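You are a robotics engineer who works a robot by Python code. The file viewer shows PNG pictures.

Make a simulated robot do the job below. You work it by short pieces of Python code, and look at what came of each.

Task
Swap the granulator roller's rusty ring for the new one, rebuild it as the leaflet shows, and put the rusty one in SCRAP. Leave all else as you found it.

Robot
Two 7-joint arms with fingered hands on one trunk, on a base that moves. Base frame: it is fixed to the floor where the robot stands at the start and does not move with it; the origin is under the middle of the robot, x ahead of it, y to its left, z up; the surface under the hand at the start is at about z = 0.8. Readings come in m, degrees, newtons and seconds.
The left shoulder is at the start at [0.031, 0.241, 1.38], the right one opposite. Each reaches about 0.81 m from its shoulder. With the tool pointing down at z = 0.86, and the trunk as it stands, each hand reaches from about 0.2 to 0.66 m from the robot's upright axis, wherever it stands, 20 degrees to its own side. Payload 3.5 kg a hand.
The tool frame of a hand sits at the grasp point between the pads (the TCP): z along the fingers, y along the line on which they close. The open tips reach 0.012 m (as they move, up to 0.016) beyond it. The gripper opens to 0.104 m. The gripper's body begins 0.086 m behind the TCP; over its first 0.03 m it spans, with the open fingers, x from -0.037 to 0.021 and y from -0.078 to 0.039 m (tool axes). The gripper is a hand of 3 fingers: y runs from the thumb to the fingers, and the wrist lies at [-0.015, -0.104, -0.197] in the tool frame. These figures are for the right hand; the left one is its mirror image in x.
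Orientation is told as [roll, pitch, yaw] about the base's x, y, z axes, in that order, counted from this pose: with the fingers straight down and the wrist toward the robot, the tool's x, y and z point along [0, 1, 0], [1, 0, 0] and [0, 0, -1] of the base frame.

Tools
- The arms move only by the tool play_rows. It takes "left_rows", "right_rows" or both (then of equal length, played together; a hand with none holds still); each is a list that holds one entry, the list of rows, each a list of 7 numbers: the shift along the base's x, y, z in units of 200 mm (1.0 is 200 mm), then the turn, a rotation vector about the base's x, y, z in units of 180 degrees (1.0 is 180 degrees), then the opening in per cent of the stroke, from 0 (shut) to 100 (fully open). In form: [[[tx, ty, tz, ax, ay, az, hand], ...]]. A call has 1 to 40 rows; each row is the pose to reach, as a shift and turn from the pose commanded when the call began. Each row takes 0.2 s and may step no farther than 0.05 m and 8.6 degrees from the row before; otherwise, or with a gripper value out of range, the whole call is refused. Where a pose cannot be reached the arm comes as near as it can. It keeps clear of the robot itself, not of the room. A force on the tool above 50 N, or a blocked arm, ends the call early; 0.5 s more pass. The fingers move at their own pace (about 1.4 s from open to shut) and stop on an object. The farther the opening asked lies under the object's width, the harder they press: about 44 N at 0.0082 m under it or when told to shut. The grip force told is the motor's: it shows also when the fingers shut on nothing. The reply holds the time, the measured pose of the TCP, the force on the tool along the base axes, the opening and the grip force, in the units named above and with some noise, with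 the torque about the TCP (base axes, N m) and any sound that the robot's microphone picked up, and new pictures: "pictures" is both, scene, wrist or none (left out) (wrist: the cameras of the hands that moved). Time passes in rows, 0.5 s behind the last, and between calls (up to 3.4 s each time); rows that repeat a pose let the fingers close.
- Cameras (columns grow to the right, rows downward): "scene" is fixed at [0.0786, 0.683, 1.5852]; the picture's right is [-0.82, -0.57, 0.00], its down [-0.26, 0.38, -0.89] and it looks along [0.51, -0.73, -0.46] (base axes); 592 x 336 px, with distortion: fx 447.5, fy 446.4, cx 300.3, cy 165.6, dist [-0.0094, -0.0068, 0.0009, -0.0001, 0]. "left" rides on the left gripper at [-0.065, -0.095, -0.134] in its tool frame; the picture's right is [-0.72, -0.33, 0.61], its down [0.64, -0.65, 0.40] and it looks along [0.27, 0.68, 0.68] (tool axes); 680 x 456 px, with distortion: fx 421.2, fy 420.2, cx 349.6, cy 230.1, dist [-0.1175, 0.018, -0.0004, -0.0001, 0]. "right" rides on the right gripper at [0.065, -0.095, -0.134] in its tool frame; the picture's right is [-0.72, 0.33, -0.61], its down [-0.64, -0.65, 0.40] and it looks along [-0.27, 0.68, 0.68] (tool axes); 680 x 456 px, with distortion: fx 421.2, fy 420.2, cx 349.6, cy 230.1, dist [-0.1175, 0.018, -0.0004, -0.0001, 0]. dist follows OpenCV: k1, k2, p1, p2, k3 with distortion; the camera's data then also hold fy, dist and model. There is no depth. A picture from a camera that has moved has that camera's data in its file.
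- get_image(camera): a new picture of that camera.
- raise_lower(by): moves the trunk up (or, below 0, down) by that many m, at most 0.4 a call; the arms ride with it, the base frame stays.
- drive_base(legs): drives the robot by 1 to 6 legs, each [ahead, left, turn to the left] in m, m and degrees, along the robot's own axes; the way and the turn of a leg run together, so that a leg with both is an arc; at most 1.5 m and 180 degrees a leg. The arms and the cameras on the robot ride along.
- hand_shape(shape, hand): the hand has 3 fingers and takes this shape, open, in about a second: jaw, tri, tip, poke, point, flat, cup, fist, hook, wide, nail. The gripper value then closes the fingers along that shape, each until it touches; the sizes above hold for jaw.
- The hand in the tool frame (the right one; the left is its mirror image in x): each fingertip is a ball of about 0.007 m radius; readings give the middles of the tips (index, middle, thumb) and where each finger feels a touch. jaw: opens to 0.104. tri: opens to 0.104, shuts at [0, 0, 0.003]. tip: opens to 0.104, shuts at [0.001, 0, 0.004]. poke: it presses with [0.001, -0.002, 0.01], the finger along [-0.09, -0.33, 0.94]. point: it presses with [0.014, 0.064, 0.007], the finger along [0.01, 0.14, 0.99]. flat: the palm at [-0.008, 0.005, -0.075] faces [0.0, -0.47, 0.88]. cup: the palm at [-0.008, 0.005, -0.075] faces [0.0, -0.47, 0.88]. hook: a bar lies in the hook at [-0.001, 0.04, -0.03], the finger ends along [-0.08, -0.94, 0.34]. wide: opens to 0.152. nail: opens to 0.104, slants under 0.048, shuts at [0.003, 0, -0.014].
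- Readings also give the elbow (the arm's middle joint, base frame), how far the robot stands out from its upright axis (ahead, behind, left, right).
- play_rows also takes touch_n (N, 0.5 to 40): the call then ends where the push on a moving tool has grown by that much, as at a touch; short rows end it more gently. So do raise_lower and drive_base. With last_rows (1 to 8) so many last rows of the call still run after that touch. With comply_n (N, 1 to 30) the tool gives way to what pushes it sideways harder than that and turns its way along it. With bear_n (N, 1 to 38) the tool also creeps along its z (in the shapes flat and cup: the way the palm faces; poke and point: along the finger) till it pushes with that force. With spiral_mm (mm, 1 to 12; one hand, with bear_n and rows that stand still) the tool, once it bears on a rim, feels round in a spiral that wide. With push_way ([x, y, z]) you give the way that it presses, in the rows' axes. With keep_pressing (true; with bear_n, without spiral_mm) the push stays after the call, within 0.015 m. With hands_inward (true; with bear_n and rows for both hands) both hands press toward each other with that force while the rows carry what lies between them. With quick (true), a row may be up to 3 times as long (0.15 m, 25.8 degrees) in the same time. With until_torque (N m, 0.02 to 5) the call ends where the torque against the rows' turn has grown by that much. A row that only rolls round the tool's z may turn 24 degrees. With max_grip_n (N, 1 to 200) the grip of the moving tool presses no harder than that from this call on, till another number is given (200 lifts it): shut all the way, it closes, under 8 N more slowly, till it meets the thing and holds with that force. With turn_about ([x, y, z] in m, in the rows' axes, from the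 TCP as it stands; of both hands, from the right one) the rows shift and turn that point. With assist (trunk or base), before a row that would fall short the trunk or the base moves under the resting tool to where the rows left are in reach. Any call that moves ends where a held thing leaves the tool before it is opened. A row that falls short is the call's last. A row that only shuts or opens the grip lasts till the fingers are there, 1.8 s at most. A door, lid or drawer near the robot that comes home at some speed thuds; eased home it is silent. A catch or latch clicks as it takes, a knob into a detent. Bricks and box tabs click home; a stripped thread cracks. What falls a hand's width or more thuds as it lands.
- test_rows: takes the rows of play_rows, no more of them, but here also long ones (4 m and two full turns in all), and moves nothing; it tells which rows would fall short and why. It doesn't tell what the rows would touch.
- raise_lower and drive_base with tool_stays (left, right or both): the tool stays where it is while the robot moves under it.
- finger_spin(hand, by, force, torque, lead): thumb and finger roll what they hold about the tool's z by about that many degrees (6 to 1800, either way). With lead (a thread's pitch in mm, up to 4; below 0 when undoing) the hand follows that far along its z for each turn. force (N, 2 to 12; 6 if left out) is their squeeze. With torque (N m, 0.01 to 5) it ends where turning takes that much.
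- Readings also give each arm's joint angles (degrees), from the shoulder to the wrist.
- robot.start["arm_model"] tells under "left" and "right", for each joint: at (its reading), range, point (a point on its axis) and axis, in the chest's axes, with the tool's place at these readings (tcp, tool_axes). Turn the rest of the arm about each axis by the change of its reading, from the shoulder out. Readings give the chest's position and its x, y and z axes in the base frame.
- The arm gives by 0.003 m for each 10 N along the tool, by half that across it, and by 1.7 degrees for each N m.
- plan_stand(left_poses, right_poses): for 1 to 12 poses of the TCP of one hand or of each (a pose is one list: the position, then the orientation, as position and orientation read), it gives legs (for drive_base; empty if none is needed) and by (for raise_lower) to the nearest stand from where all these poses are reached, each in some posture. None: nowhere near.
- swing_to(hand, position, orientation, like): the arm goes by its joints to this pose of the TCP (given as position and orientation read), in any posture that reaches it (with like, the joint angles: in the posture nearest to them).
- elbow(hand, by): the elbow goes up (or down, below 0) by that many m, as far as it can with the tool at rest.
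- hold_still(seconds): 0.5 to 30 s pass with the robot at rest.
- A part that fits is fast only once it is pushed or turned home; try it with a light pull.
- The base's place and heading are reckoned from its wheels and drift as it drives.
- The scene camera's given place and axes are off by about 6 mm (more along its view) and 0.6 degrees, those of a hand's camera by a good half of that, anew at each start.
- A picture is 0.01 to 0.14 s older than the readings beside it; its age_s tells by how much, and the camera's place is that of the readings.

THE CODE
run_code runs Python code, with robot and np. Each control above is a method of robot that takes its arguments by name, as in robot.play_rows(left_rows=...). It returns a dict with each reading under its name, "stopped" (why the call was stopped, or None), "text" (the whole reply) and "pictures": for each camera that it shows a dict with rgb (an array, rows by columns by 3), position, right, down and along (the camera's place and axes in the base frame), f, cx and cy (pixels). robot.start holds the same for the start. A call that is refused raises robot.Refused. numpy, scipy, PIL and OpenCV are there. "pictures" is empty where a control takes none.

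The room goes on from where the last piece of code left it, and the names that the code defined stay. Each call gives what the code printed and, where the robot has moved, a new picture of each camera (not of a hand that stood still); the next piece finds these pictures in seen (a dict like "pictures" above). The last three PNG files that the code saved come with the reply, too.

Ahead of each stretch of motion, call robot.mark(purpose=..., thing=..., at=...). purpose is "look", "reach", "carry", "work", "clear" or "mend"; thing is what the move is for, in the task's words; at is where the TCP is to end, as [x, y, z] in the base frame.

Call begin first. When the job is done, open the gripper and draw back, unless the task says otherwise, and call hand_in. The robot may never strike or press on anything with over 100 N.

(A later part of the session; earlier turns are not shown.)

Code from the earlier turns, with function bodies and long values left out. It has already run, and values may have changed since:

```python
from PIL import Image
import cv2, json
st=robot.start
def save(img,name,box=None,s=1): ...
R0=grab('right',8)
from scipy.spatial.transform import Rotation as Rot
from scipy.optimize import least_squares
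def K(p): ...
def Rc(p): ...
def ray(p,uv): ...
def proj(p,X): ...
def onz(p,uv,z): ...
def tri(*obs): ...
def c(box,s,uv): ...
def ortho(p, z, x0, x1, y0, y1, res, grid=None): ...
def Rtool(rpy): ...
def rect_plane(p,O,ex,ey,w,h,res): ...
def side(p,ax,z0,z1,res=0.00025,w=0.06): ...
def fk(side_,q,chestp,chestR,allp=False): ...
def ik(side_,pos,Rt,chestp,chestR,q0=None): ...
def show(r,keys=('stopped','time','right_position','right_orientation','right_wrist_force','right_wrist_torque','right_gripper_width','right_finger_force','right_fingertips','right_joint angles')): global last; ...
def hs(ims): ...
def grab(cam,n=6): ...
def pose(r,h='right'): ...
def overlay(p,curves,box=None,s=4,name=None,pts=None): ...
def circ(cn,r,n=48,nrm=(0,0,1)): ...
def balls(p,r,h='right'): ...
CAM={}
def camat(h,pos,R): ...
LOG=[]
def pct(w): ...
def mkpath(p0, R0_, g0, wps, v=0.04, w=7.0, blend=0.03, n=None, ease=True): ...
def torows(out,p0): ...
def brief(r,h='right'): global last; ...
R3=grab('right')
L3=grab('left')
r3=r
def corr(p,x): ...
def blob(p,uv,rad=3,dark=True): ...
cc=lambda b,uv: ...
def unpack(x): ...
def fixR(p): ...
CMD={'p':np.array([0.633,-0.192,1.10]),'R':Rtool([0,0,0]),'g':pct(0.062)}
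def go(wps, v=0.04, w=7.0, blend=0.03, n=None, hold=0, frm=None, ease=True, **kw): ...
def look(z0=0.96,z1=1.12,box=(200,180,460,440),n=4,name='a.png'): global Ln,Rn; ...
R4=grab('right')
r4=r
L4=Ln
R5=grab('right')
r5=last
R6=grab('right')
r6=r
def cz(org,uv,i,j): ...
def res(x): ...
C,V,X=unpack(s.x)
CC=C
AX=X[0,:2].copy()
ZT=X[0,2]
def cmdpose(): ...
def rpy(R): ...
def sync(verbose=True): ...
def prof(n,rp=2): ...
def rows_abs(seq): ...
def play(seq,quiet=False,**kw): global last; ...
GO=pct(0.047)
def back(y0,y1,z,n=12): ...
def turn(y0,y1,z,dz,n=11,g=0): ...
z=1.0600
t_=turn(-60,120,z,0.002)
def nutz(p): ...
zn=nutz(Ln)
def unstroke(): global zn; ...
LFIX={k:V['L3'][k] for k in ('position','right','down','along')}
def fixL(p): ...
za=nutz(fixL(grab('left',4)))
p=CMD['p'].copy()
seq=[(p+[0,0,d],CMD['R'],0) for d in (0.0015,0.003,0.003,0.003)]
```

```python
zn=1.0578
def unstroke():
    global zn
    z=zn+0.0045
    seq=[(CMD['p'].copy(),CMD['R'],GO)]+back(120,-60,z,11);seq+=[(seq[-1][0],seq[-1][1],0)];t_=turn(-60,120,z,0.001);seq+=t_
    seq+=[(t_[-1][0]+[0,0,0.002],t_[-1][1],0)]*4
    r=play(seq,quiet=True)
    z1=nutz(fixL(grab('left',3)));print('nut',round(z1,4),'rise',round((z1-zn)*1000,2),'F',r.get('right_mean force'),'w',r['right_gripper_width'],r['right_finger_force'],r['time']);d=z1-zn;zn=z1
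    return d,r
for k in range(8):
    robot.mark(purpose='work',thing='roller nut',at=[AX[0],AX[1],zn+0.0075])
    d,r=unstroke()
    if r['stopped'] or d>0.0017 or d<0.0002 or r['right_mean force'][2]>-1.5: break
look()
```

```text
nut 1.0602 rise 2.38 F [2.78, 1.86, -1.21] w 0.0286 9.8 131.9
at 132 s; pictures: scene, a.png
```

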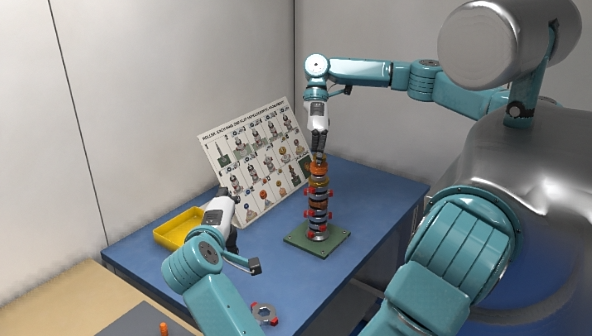

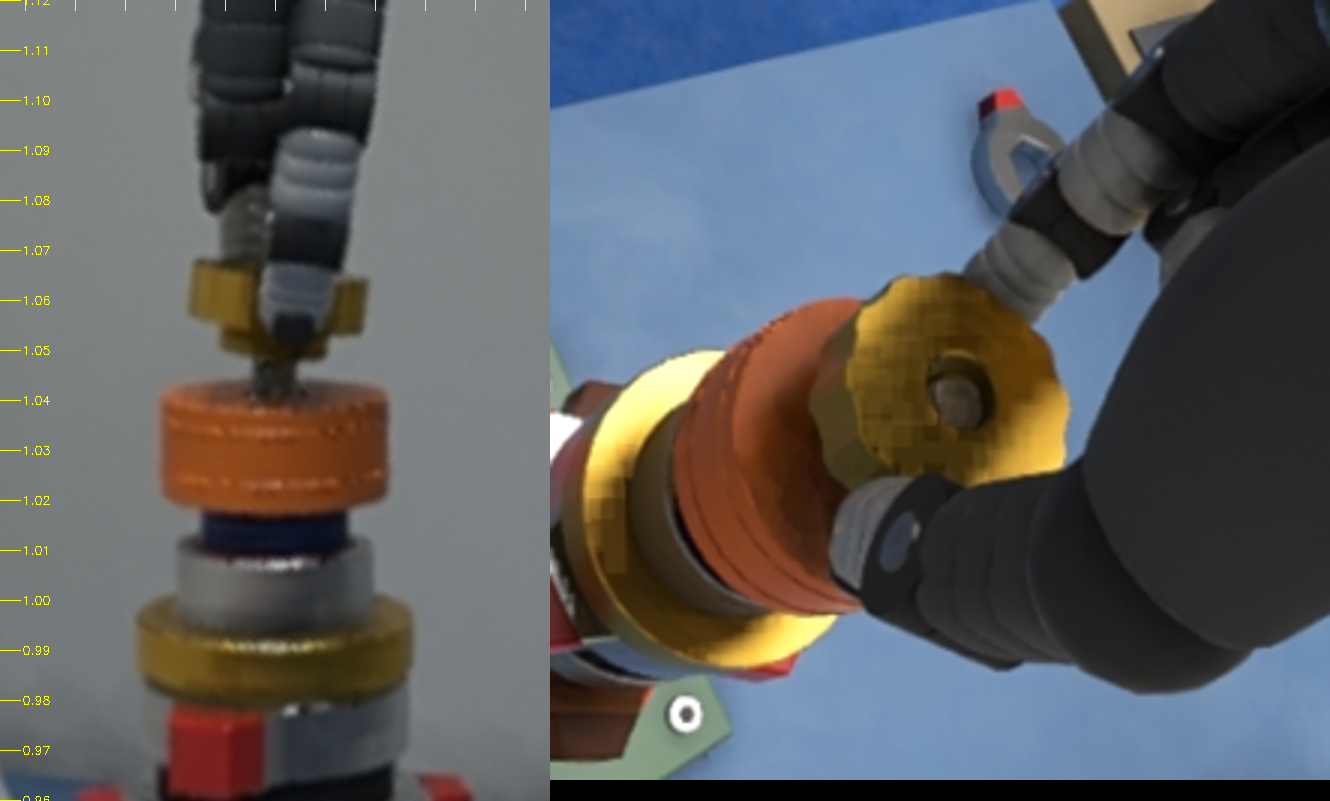

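```python
PL={'nut':(0.54,-0.05),'orange':(0.55,-0.515),'blue':(0.635,-0.505),'bearing':(0.71,-0.43),'washer':(0.63,-0.43),'ring7':(0.545,-0.43),'spA':(0.72,-0.345),'ring6':(0.635,-0.345),'spB':(0.545,-0.345),'rusty':(0.67,0.01)}
def gop(wps,v=0.04,w=7.5,blend=0.03,n=None,ease=True):
    out=mkpath(CMD['p'],CMD['R'],CMD['g'],wps,v,w,blend,n,ease);R0_=CMD['R']
    return [(o[:3].copy(),Rot.from_rotvec(o[3:6]).as_matrix()@R0_,float(np.clip(o[6],0,100))) for o in out]
def chain(*segs):
    # each seg: (wps, kwargs); joined into one list of rows
    keep=dict(CMD);seq=[]
    for wps,kw in segs:
        seq+=gop(wps,**kw);CMD['p'],CMD['R'],CMD['g']=seq[-1]
    CMD.update(keep);return seq
def test(seq): print(len(seq),robot.test_rows(right_rows=[rows_abs(seq)])['text'].split('\n')[0])
x,y=PL['nut'];p=CMD['p']
seq=chain(([(p+[0.0006,0.0003,0.018],None,0)],dict(v=0.006,ease=False)),([(p+[0.0006,0.0003,0.04],None,0),([x,y,1.07],Rtool([0,0,20]),0),([x,y,0.828],Rtool([0,0,0]),0)],dict(blend=[0.015,0.08])))
test(seq)
robot.mark(purpose='carry',thing='roller nut',at=[x,y,0.816])
r=play(seq);look();Rnut=Rn
```

```text
25 every row is in reach
time: 137.3 | right_position: [0.5383, -0.0492, 0.8279] | right_orientation: [0.0, 0.1, 0.3] | right_wrist_force: [0.1, -1.0, -1.1] | right_wrist_torque: [0.02, 0.02, 0.01] | right_gripper_width: 0.0286 | right_finger_force: 10.3 | right_fingertips: [[-0.0003, 0.0209, 0.0039], [-0.0078, -0.0029, -0.058], [0.0015, -0.0235, 0.0034]] | right_touch: [[0.0, 0.016, 0.0039], -, [0.0005, -0.0185, 0.0028]] | right_joint angles: [79.8, 18.3, -118.4, 106.9, 25.5, -74.4, 112.3] | right_elbow: [0.444, -0.313, 1.157] | right joints allow a turn about the tool's z of: [100.0, -80.0]
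at 137 s; pictures: scene, right, a.png
```

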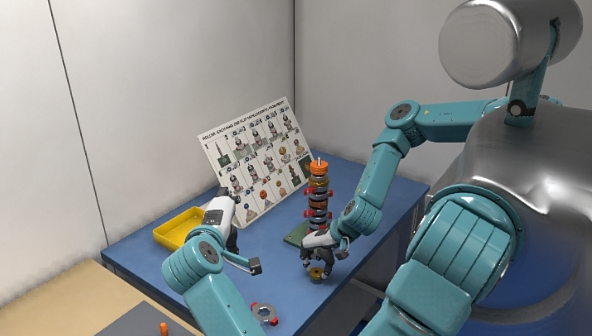

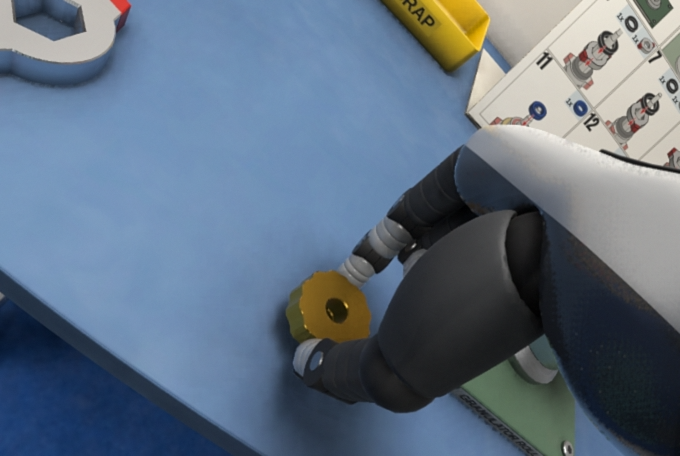

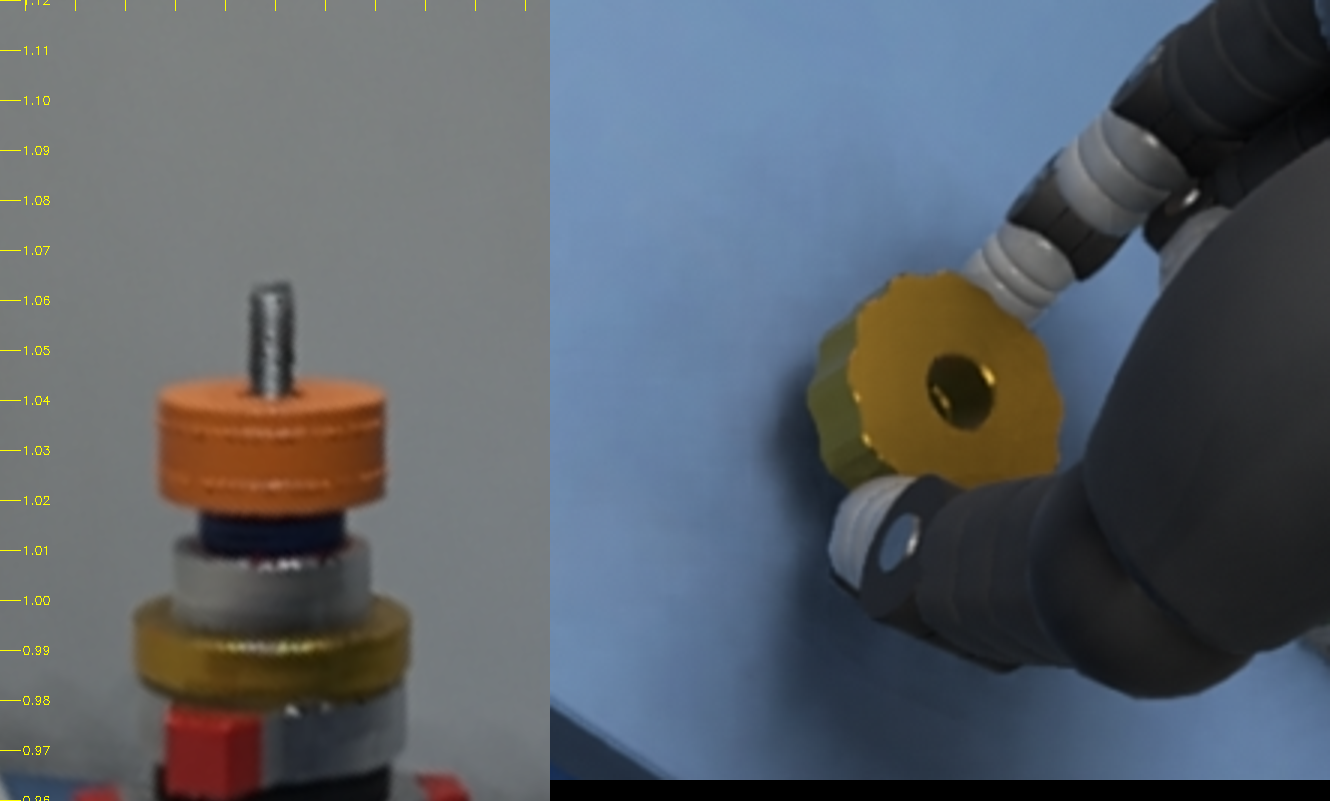

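```python
p=CMD['p'].copy()
seq=[(p+[0,0,-0.002*k],CMD['R'],0) for k in range(1,10)]
r=play(seq,touch_n=3)
look()
```

```text
time: 139.4 | right_position: [0.5396, -0.05, 0.8161] | right_orientation: [0.1, 0.0, 0.3] | right_wrist_force: [1.1, -0.1, 0.8] | right_wrist_torque: [-0.02, -0.06, 0.01] | right_gripper_width: 0.0292 | right_finger_force: 10.5 | right_fingertips: [[0.0007, 0.02, 0.0046], [-0.0078, -0.0029, -0.058], [0.0006, -0.0249, 0.0012]] | right_touch: [[0.0001, 0.015, 0.0036], -, [-0.0003, -0.0186, 0.0026]] | right_joint angles: [79.2, 17.7, -119.5, 105.4, 24.6, -73.3, 113.2] | right_elbow: [0.4482, -0.3114, 1.1495] | right joints allow a turn about the tool's z of: [110.0, -360.0] | stopped in row 8 (right hand): the force on the tool changed by as much as was asked; the commanded pose now lies on the row's line, as far along as the tool got
STOPPED stopped in row 8 (right hand): the force on the tool changed by as much as was asked; the commanded pose now lies on the row's line, as far along as the tool got
cmd [ 0.5396 -0.0506  0.816 ] read [ 0.5396 -0.05    0.8161]
at 139 s; pictures: scene, right, a.png
```

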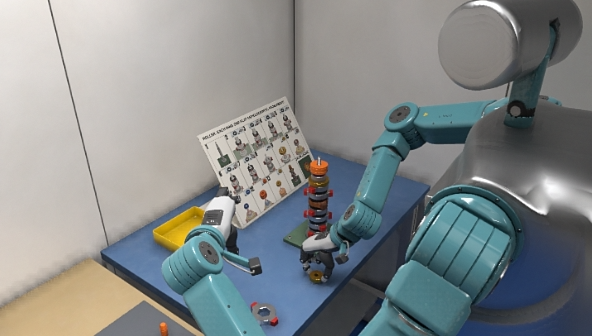

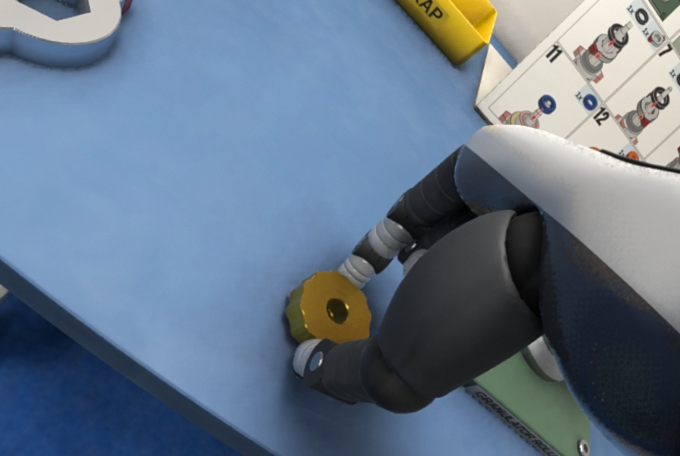

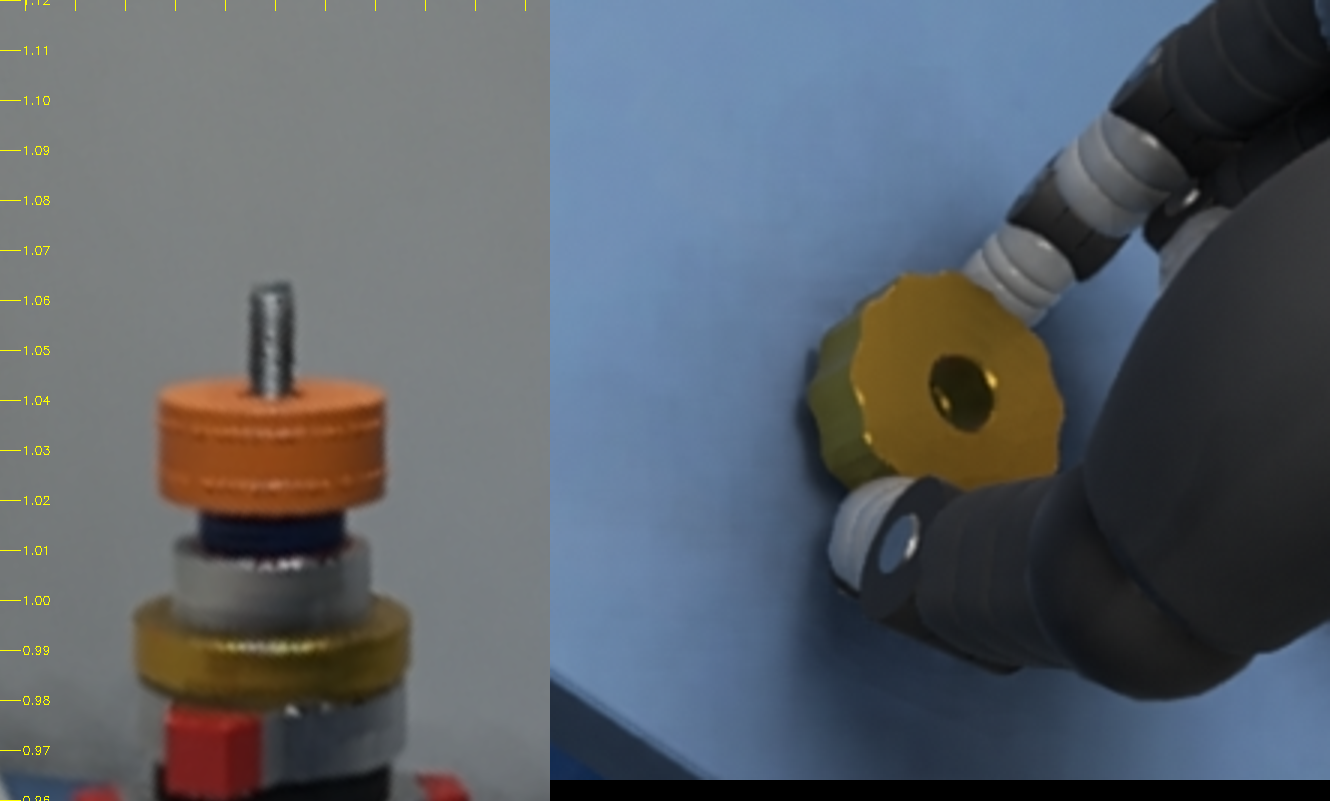

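```python
CMD['p']=np.array([0.54,-0.05,0.816]);CMD['R']=Rtool([0,0,0])
def play(seq,quiet=False,**kw):
    global last
    p0=CMD['p'].copy()
    r=robot.play_rows(right_rows=[rows_abs(seq)],**kw)
    if quiet: last=r;LOG.append({k:v for k,v in r.items() if k!='pictures'})
    else: brief(r)
    CMD['g']=seq[-1][2]
    if r['stopped']:
        pos=pose(r)[0];pts=[p0]+[np.array(s_[0]) for s_ in seq];best=None
        for i in range(len(seq)):
            d=pts[i+1]-pts[i];t=np.clip((pos-pts[i])@d/max(d@d,1e-12),0,1);q=pts[i]+t*d
            if best is None or np.linalg.norm(q-pos)<best[0]: best=(np.linalg.norm(q-pos),q,i)
        CMD['p']=best[1];CMD['R']=seq[best[2]][1];CMD['g']=seq[best[2]][2];print('STOPPED at',CMD['p'],'off line',round(best[0],4))
    else: CMD['p']=np.array(seq[-1][0],float);CMD['R']=seq[-1][1];print('   err',np.round((pose(r)[0]-CMD['p'])*1000,1))
    return r
RT=Rtool([35,0,-30]);GP=np.array([0,-0.001,0.0035])
def tcp(xy,z,R=RT): return np.array([xy[0],xy[1],z])-R@GP
AXT=np.array([0.6299,-0.1959])
p=CMD['p'].copy()
robot.mark(purpose='clear',thing='roller nut',at=(p+[0,0,0.03]).tolist())
r=play([(p,CMD['R'],pct(0.048))]+gop([(p+[0,0,0.03],None,pct(0.048))],v=0.02)[0:0]+[(p+[0,0,dz],CMD['R'],pct(0.05)) for dz in (0.005,0.017,0.03)])
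Rnut2=fixR(grab('right'));rnut2=r
g=tcp(AXT,1.032)
seq=chain(([([0.54,-0.07,1.04],Rtool([15,0,-10]),pct(0.062)),(g+[-0.01,0.005,0.075],RT,None),(g+[0,0,0.035],None,None)],dict(blend=[0.08,0.03])),([(g,None,None)],dict(v=0.015)))
test(seq)
robot.mark(purpose='reach',thing='orange wheel',at=g.tolist())
r=play(seq);look();R7=grab('right');r7=r
overlay(Rnut2,[circ([0.54,-0.05,0.818],0.0175)],(200,220,400,420),4,'b.png');
```

```text
time: 141.4 | right_position: [0.5395, -0.051, 0.8472] | right_orientation: [0.1, 0.1, 0.3] | right_wrist_force: [0.2, 0.8, 0.4] | right_wrist_torque: [-0.01, -0.01, 0.02] | right_gripper_width: 0.0494 | right_finger_force: 0.0 | right_fingertips: [[-0.0007, 0.033, 0.0032], [-0.0087, -0.0037, -0.0477], [0.0002, -0.0333, 0.0034]] | right_joint angles: [82.1, 19.4, -117.2, 110.0, 27.6, -75.9, 111.6] | right_elbow: [0.4471, -0.3164, 1.1682] | right joints allow a turn about the tool's z of: [100.0, -80.0]
   err [-0.5 -1.   1.2]
17 every row is in reach
time: 145.2 | right_position: [0.629, -0.1979, 1.0335] | right_orientation: [34.7, -0.1, -29.6] | right_wrist_force: [0.1, 1.2, -0.1] | right_wrist_torque: [0.01, 0.03, 0.03] | right_gripper_width: 0.0599 | right_finger_force: 0.0 | right_fingertips: [[-0.0004, 0.0387, 0.0029], [-0.0087, -0.0037, -0.0477], [-0.0004, -0.0379, 0.0023]] | right_joint angles: [90.7, 61.4, -97.7, 125.6, 34.0, -60.4, 123.0] | right_elbow: [0.335, -0.4925, 1.2312] | right joints allow a turn about the tool's z of: [90.0, -360.0]
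   err [-0.8  0.2 -1.4]
at 145 s; pictures: scene, right, a.png, b.png
```

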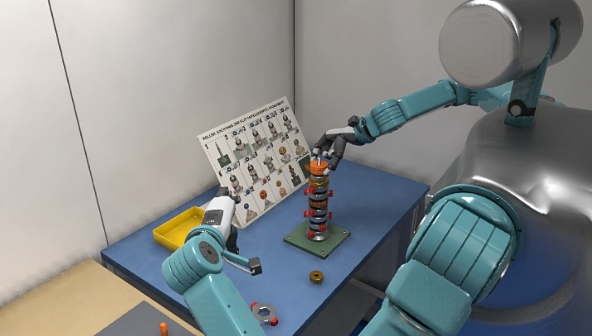

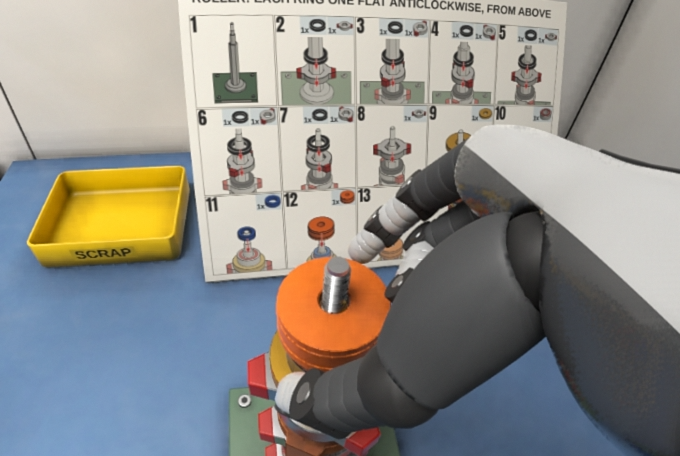

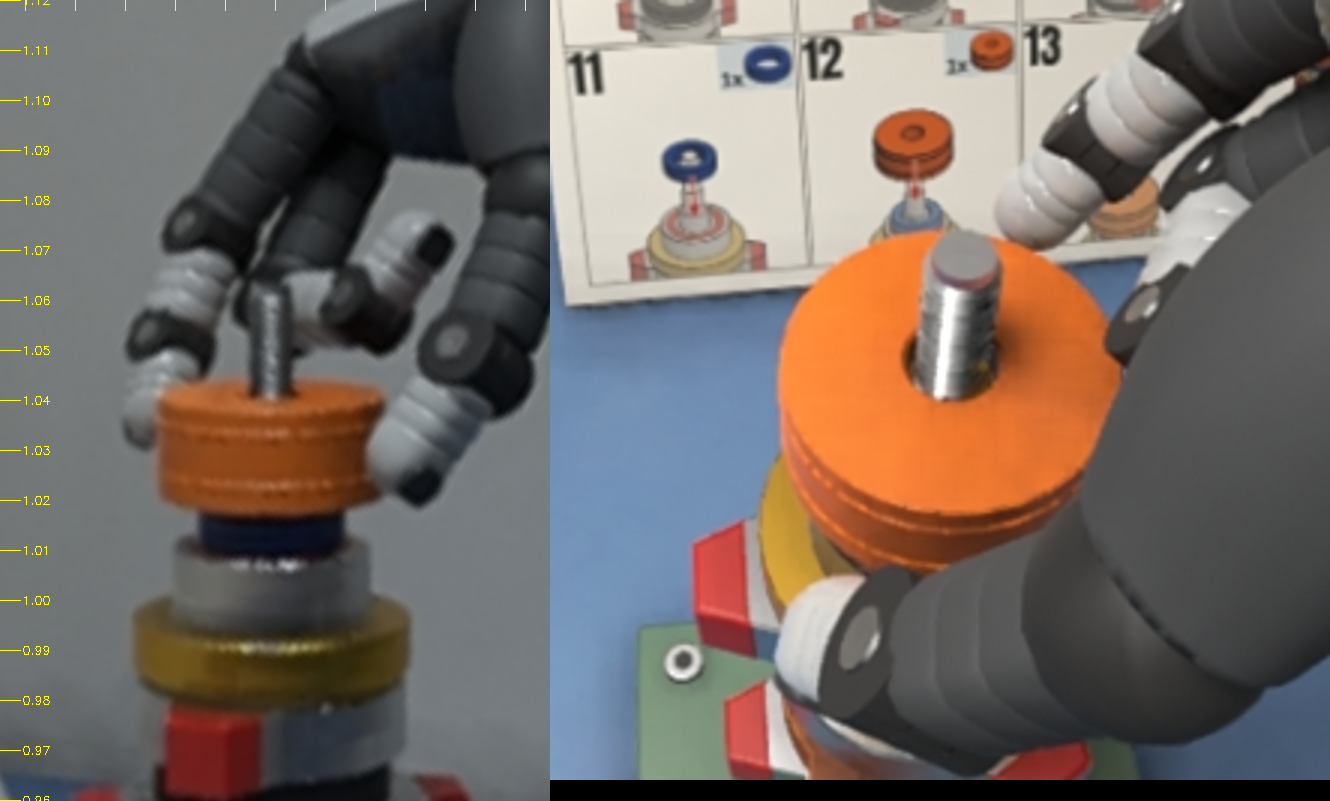

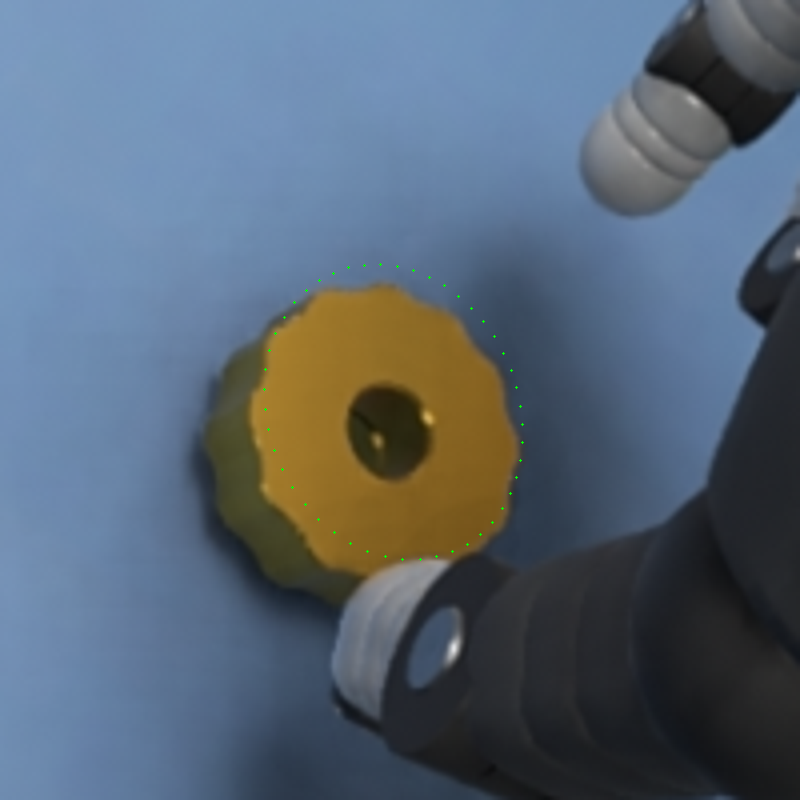

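```python
ts=[];Ms=[]
for p,r_ in ((R0,st),(R3,r3),(R4,r4),(R5,r5),(R6,r6),(R7,r7)):
    pos,R=pose(r_);ts.append(R.T@(p['position']-pos));Ms.append(R.T@Rc(p).T)
CAM['right']=((np.mean(ts,0)+np.array([0.065,-0.095,-0.134]))/2,Rot.from_matrix(Ms).mean().as_matrix());print(CAM['right'])
def camR(img,p=None,R=None):
    q=camat('right',CMD['p'] if p is None else p,CMD['R'] if R is None else R);q['rgb']=img['rgb'];return corr(q,CC['right'])
def edgepts(p,curve,cen,span=5,sign=0):
    # strongest colour edge along the normal of each projected curve point
    im=cv2.GaussianBlur(p['rgb'].astype(np.float32),(0,0),0.6)
    uv=proj(p,curve);t=np.roll(uv,-1,0)-np.roll(uv,1,0);nrm=np.c_[t[:,1],-t[:,0]];nrm/=np.linalg.norm(nrm,axis=1)[:,None]
    s_=np.arange(-span,span+.01,0.25);Q=uv[:,None]+nrm[:,None]*s_[None,:,None]
    v=cv2.remap(im,Q[...,0].astype(np.float32),Q[...,1].astype(np.float32),cv2.INTER_CUBIC)
    g=np.linalg.norm(v[:,4:]-v[:,:-4],axis=2);k=g.argmax(1);ok=(k>0)&(k<g.shape[1]-1)
    return Q[np.arange(len(uv)),k+2],g.max(1)*ok
def fitc(p,xy,z,rad,arcs=None,span=5,free=True,thr=6):
    xy=np.array(xy,float);an=np.linspace(0,360,120,endpoint=False)
    m=np.ones(120,bool) if arcs is None else np.any([((an-a)%360)<=((b-a)%360) for a,b in arcs],0)
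    for sp in (span,3,2):
        cv=np.c_[xy[0]+rad*np.cos(np.radians(an)),xy[1]+rad*np.sin(np.radians(an)),np.full(120,z)]
        E,g=edgepts(p,cv,None,sp);ok=m&(g>thr)
        W=np.array([onz(p,e,z)[:2] for e in E[ok]])
        f=lambda x:(np.linalg.norm(W-x[:2],axis=1)-(x[2] if free else rad))/0.0002
        s_=least_squares(f,np.r_[xy,rad],loss='cauchy',x_scale=0.001);xy=s_.x[:2]
        if free: rad=s_.x[2]
    return xy,rad,int((np.abs(s_.fun)<1.5).sum()),int(m.sum())
q=camR(R7)
tp=onz(q,(338,266),ZT)
print('tip',fitc(q,tp[:2],ZT,0.004))
o=fitc(q,AXT,1.041,0.0228,[(-20,215)],span=8);print('orange',o)
print('raw cam tip',fitc(fixR(R7),tp[:2],ZT,0.004))
overlay(q,[circ([*o[0],1.041],o[1]),circ([*AXT,ZT],0.004),np.array([[*AXT,1.032]])]+balls(q,r7),(250,220,430,430),5,'a.png');
```

```text
(array([ 0.0652, -0.0947, -0.1344]), array([[-0.7191, -0.6403, -0.27  ],
       [ 0.3251, -0.6533,  0.6837],
       [-0.6142,  0.4039,  0.678 ]]))
tip (array([ 0.6299, -0.1959]), np.float64(0.004659142924378332), 78, 120)
orange (array([ 0.6302, -0.1957]), np.float64(0.022993372227240568), 67, 78)
raw cam tip (array([ 0.629 , -0.1957]), np.float64(0.003973668865238318), 87, 120)
at 145 s; pictures: a.png
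```

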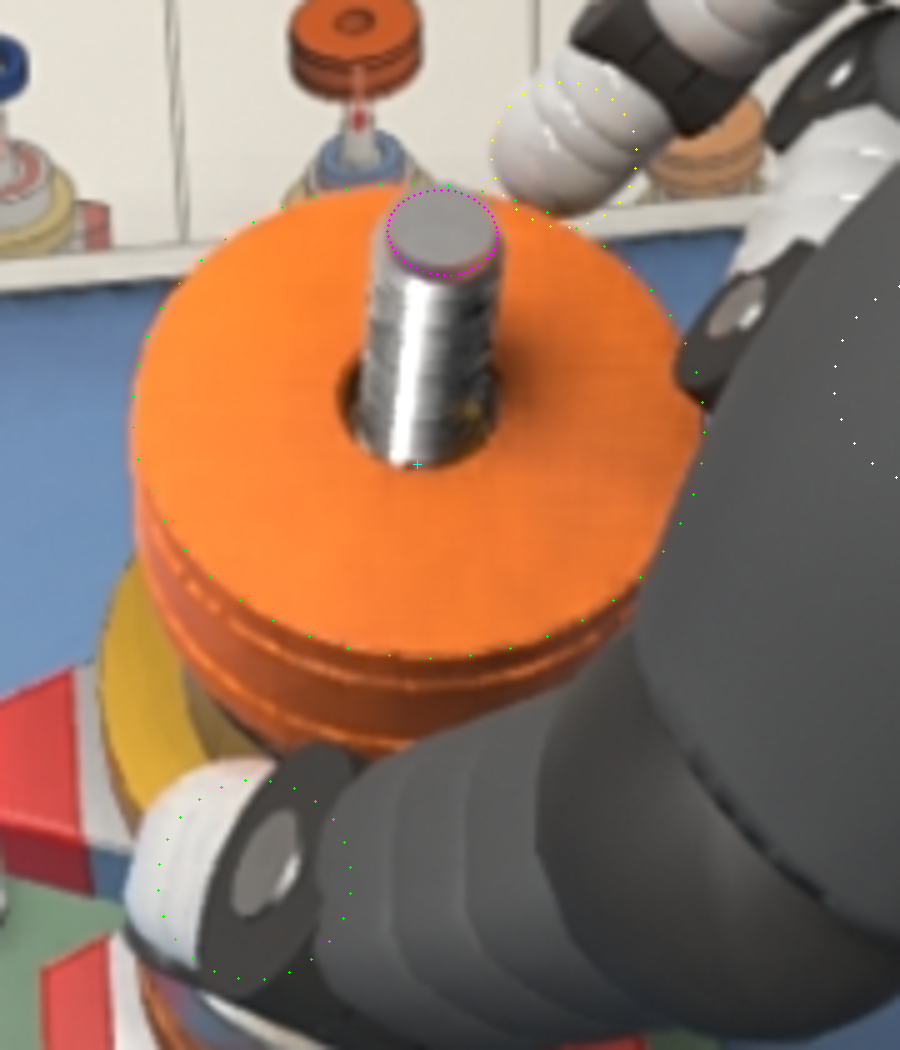

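```python
REC={}
def lift_off(name,grip=14,ztop=None):
    p=CMD['p'].copy();R=CMD['R']
    REC[name]={'p':p.copy(),'before':grab('right',3)}
    robot.mark(purpose='reach',thing=THING[name],at=p.tolist())
    r=play([(p,R,0)]*3,max_grip_n=grip)
    REC[name]['held']=grab('right',3);REC[name]['r']=LOG[-1]
    return r
THING={'nut':'roller nut','orange':'orange wheel','blue':'blue ring','bearing':'bearing','washer':'brass washer','ring7':'top cutter ring','spA':'upper black spacer','ring6':'sixth cutter ring','spB':'lower black spacer','rusty':'rusty ring','new':'new ring'}
r=lift_off('orange')
p=CMD['p'].copy()
robot.mark(purpose='carry',thing=THING['orange'],at=(p+[0,0,0.052]).tolist())
r=play(gop([(p+[0,0,0.052],None,0)],v=0.01),touch_n=8)
look(box=(220,180,460,440))
q=camR(Rn);print(fitc(q,AXT,1.041+0.052,0.0229,[(-10,215)],span=8))
```

```text
time: 147.3 | right_position: [0.6291, -0.1979, 1.0338] | right_orientation: [34.7, -0.1, -29.7] | right_wrist_force: [0.0, 0.8, 0.8] | right_mean force: [-0.2, -0.12, 0.09] | right_wrist_torque: [0.01, -0.02, -0.03] | right_gripper_width: 0.0405 | right_finger_force: 13.8 | right_fingertips: [[-0.0004, 0.026, 0.0041], [-0.0078, -0.0027, -0.0562], [0.0004, -0.0281, 0.0031]] | right_touch: [[0.0014, 0.0222, 0.0033], -, [0.0003, -0.023, 0.0022]] | right_joint angles: [90.8, 61.4, -97.7, 125.6, 34.1, -60.5, 123.0] | right_elbow: [0.335, -0.4925, 1.2312] | right joints allow a turn about the tool's z of: [90.0, -360.0]
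   err [-0.7  0.2 -1.1]
time: 150.0 | right_position: [0.6298, -0.1976, 1.0858] | right_orientation: [34.7, -0.1, -29.6] | right_wrist_force: [-0.3, 0.4, -1.0] | right_wrist_torque: [-0.04, 0.02, -0.01] | right_gripper_width: 0.0398 | right_finger_force: 14.1 | right_fingertips: [[-0.0004, 0.026, 0.0041], [-0.0082, -0.0018, -0.0583], [0.0004, -0.0281, 0.0031]] | right_touch: [[0.0014, 0.0225, 0.0046], -, [0.0004, -0.0234, 0.0032]] | right_joint angles: [98.8, 62.2, -95.6, 127.2, 44.4, -64.0, 118.8] | right_elbow: [0.3333, -0.4921, 1.2542] | right joints allow a turn about the tool's z of: [90.0, -60.0]
   err [ 0.   0.5 -1.1]
(array([ 0.6293, -0.1952]), np.float64(0.022735984073474994), 42, 75)
at 150 s; pictures: scene, right, a.png
```

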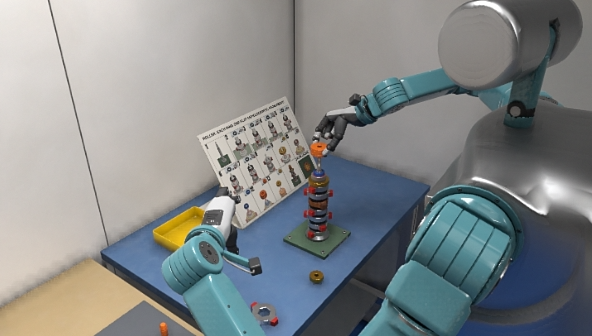

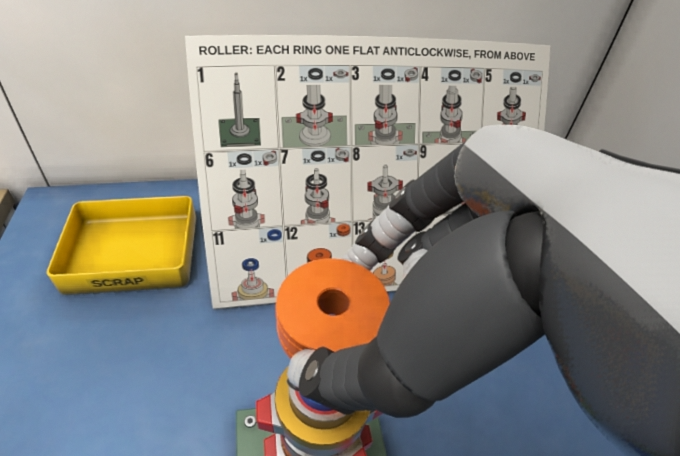

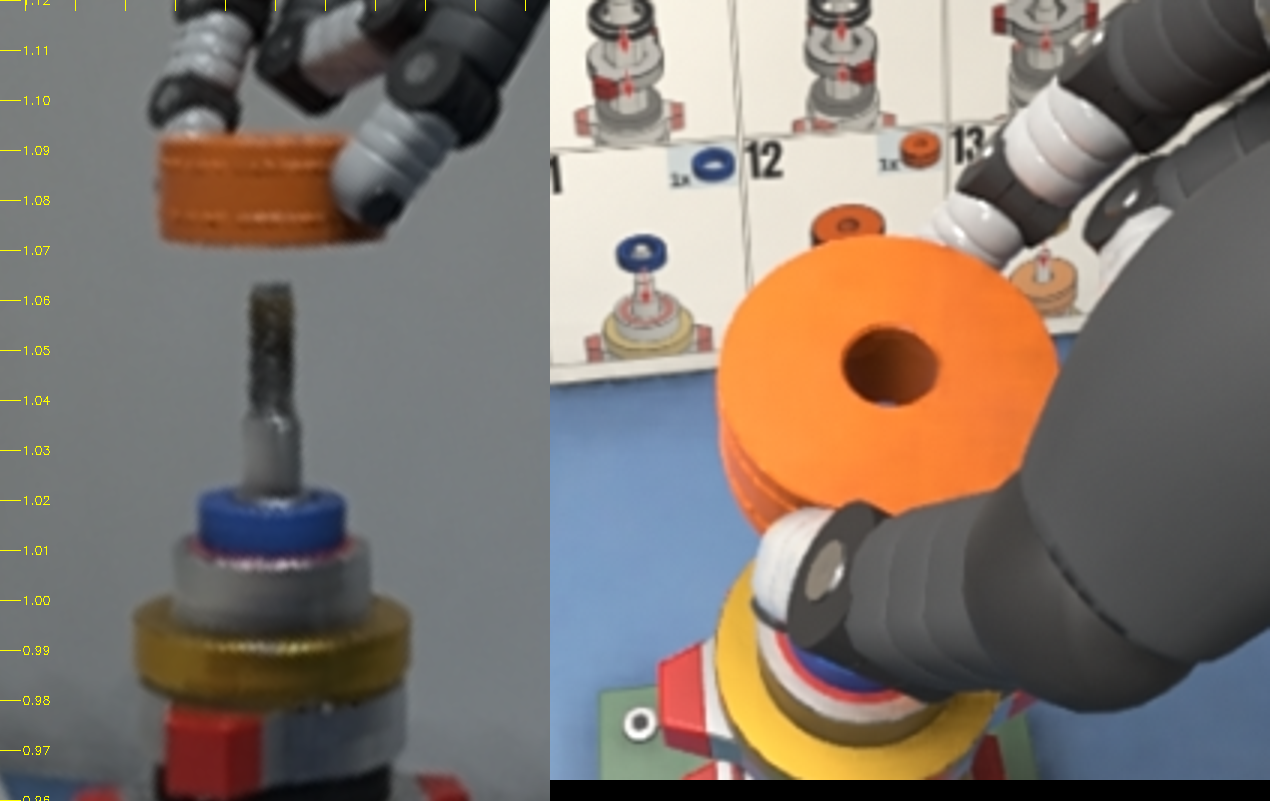

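```python
ZB=0.8005
def set_down(name,h,zclear=None,R=RT):
    # h: height of the pinch line over the part's underside
    g=tcp(PL[name],ZB+h,R);p=CMD['p'].copy()
    d=g-p;d[2]=0;d/=np.linalg.norm(d)
    seq=gop([(p+d*0.06+[0,0,0.004],None,0),(g+[0,0,0.06],R,0),(g+[0,0,0.007],None,0)],blend=[0.04,0.04]);test(seq)
    robot.mark(purpose='carry',thing=THING[name],at=g.tolist())
    r=play(seq,quiet=True)
    if r['stopped']: print(r['text']);return r
    r=play([(g+[0,0,0.007-0.002*k],R,0) for k in range(1,7)],touch_n=3)
    REC[name]['down']=CMD['p'].copy();REC[name]['downimg']=grab('right',3);print('pinch line over bench',(CMD['p']+R@GP)[2]-ZB)
    return r
REC['orange']['air']=Rn
r=set_down('orange',0.0125)
overlay(camR(REC['orange']['downimg']),[circ([*PL['orange'],ZB+0.0215],0.0229)],(220,200,440,420),4,'a.png');
```

```text
14 every row is in reach
   err [-1.  -0.2 -0.7]
time: 156.9 | right_position: [0.5492, -0.5184, 0.8152] | right_orientation: [34.9, 0.0, -30.0] | right_wrist_force: [-0.4, -1.3, 1.0] | right_wrist_torque: [-0.05, 0.01, 0.0] | right_gripper_width: 0.0395 | right_finger_force: 13.9 | right_fingertips: [[0.0011, 0.0257, 0.0038], [-0.0082, -0.0018, -0.0583], [0.001, -0.0281, 0.0032]] | right_touch: [[0.0016, 0.022, 0.0037], -, [0.0002, -0.0228, 0.0026]] | right_joint angles: [-6.5, 44.9, 15.1, 76.3, 81.1, -38.9, 2.5] | right_elbow: [0.1529, -0.4584, 1.036] | right joints allow a turn about the tool's z of: [130.0, -50.0] | stopped in row 6 (right hand): the force on the tool changed by as much as was asked; the commanded pose now lies on the row's line, as far along as the tool got
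STOPPED at [ 0.5499 -0.5172  0.8152] off line 0.0013
pinch line over bench 0.011832967844988551
at 157 s; pictures: scene, right, a.png
```

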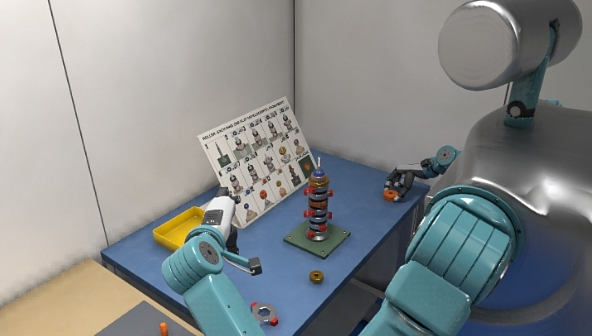

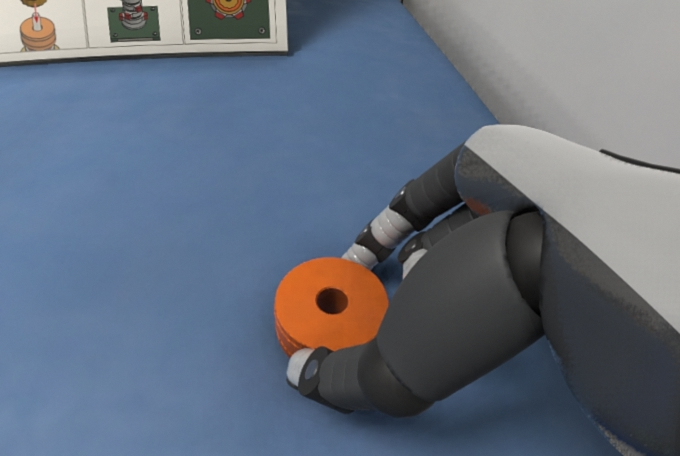

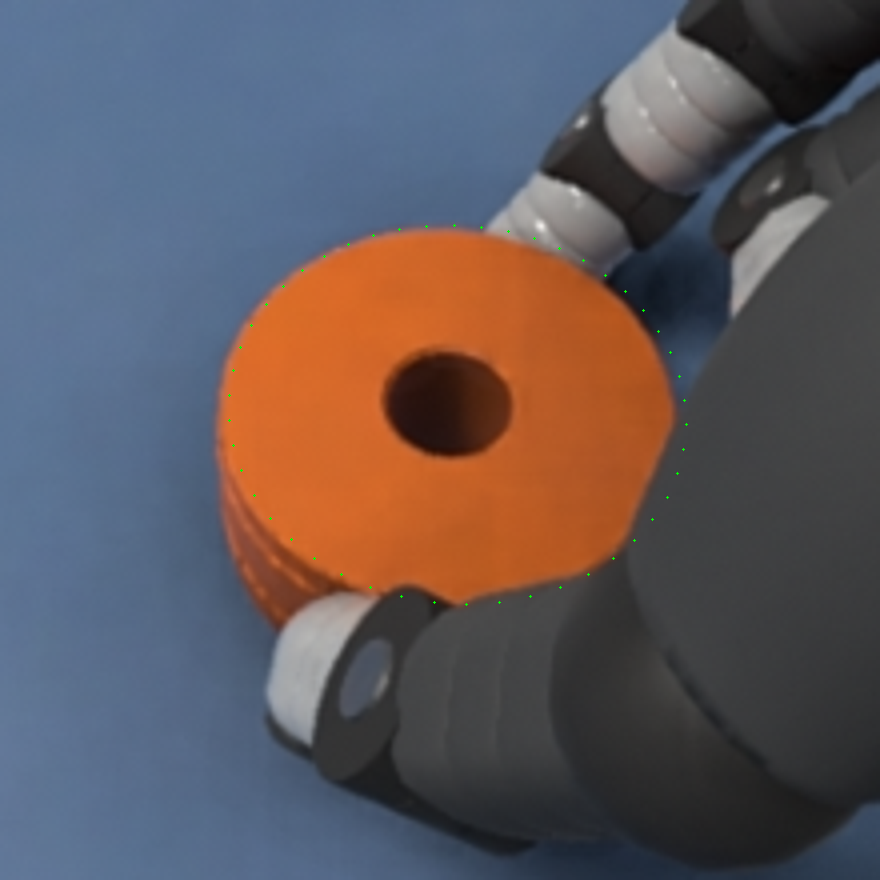

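```python
def release(name,w):
    p=CMD['p'].copy();R=CMD['R']
    robot.mark(purpose='clear',thing=THING[name],at=p.tolist())
    r=play([(p,R,pct(w))],quiet=True)
    REC[name]['free']=camR(grab('right',4));REC[name]['freep']=p
def to_stack(name,z,w):
    g=tcp(AXT,z);p=CMD['p'].copy();zt=RT[:,2]
    a=g-zt*0.075
    seq=chain(([(p+[0,0,0.05],None,None),(a+[0,0,0.01],RT,pct(w)),(g-zt*0.03,None,None)],dict(blend=[0.035,0.04])))
    seq=gop([(p+[0,0,0.05],None,None),(a,RT,pct(w)),(g,None,None)],blend=[0.035,0.035],v=0.036)
    # ease the last centimetres
    seq=seq[:-2]+[(seq[-3][0]+(g-seq[-3][0])*u,RT,pct(w)) for u in (0.45,0.75,0.93,1)]
    test(seq)
    robot.mark(purpose='reach',thing=THING[name],at=g.tolist())
    return play(seq)
def fitz(p,xy,z,rad,arcs=None,span=6):
    an=np.linspace(0,360,120,endpoint=False)
    m=np.ones(120,bool) if arcs is None else np.any([((an-a)%360)<=((b-a)%360) for a,b in arcs],0)
    for sp in (span,3,2):
        cv=np.c_[xy[0]+rad*np.cos(np.radians(an)),xy[1]+rad*np.sin(np.radians(an)),np.full(120,z)]
        E,g=edgepts(p,cv,None,sp);ok=m&(g>6);RS=[ray(p,e) for e in E[ok]];D=np.array([d for o,d in RS]);o=RS[0][0]
        f=lambda x:(np.linalg.norm((o+D*((x[0]-o[2])/D[:,2])[:,None])[:,:2]-xy,axis=1)-x[1])/0.0002
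        s_=least_squares(f,[z,rad],loss='cauchy',x_scale=0.001);z,rad=s_.x
    return round(z,4),round(rad,4),int((np.abs(s_.fun)<1.5).sum()),int(m.sum())
release('orange',0.06)
Lb=fixL(grab('left'));Image.fromarray(side(Lb,AXT,0.90,1.07,0.00015,0.045)).save('b.png')
r=to_stack('blue',1.0175,0.046)
look(0.96,1.08,box=(220,180,460,440));q=camR(Rn)
print(fitz(q,AXT,1.0195,0.0145,[(-10,210)]),fitz(q,AXT,1.0095,0.0195,[(60,190)]),fitc(q,AXT,ZT,0.004,span=3))
```

```text
err [-0.7 -1.  -0.3]
17 every row is in reach
time: 161.9 | right_position: [0.6294, -0.1983, 1.0189] | right_orientation: [34.9, 0.1, -30.0] | right_wrist_force: [-0.1, 0.3, 0.6] | right_wrist_torque: [0.02, 0.02, -0.02] | right_gripper_width: 0.0461 | right_finger_force: 0.0 | right_fingertips: [[-0.0004, 0.0294, 0.0048], [-0.0093, -0.0041, -0.0477], [0.0005, -0.0308, 0.0022]] | right_joint angles: [28.8, 35.2, -21.4, 125.0, 23.5, -83.5, 79.2] | right_elbow: [0.291, -0.4058, 1.0284] | right joints allow a turn about the tool's z of: [90.0, -60.0]
   err [-0.4 -0.2 -1.5]
(np.float64(1.0203), np.float64(0.0156), 37, 74) (np.float64(1.0045), np.float64(0.0179), 7, 44) (array([ 0.6307, -0.1954]), np.float64(0.003996138349393519), 111, 120)
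at 162 s; pictures: scene, right, b.png, a.png
```

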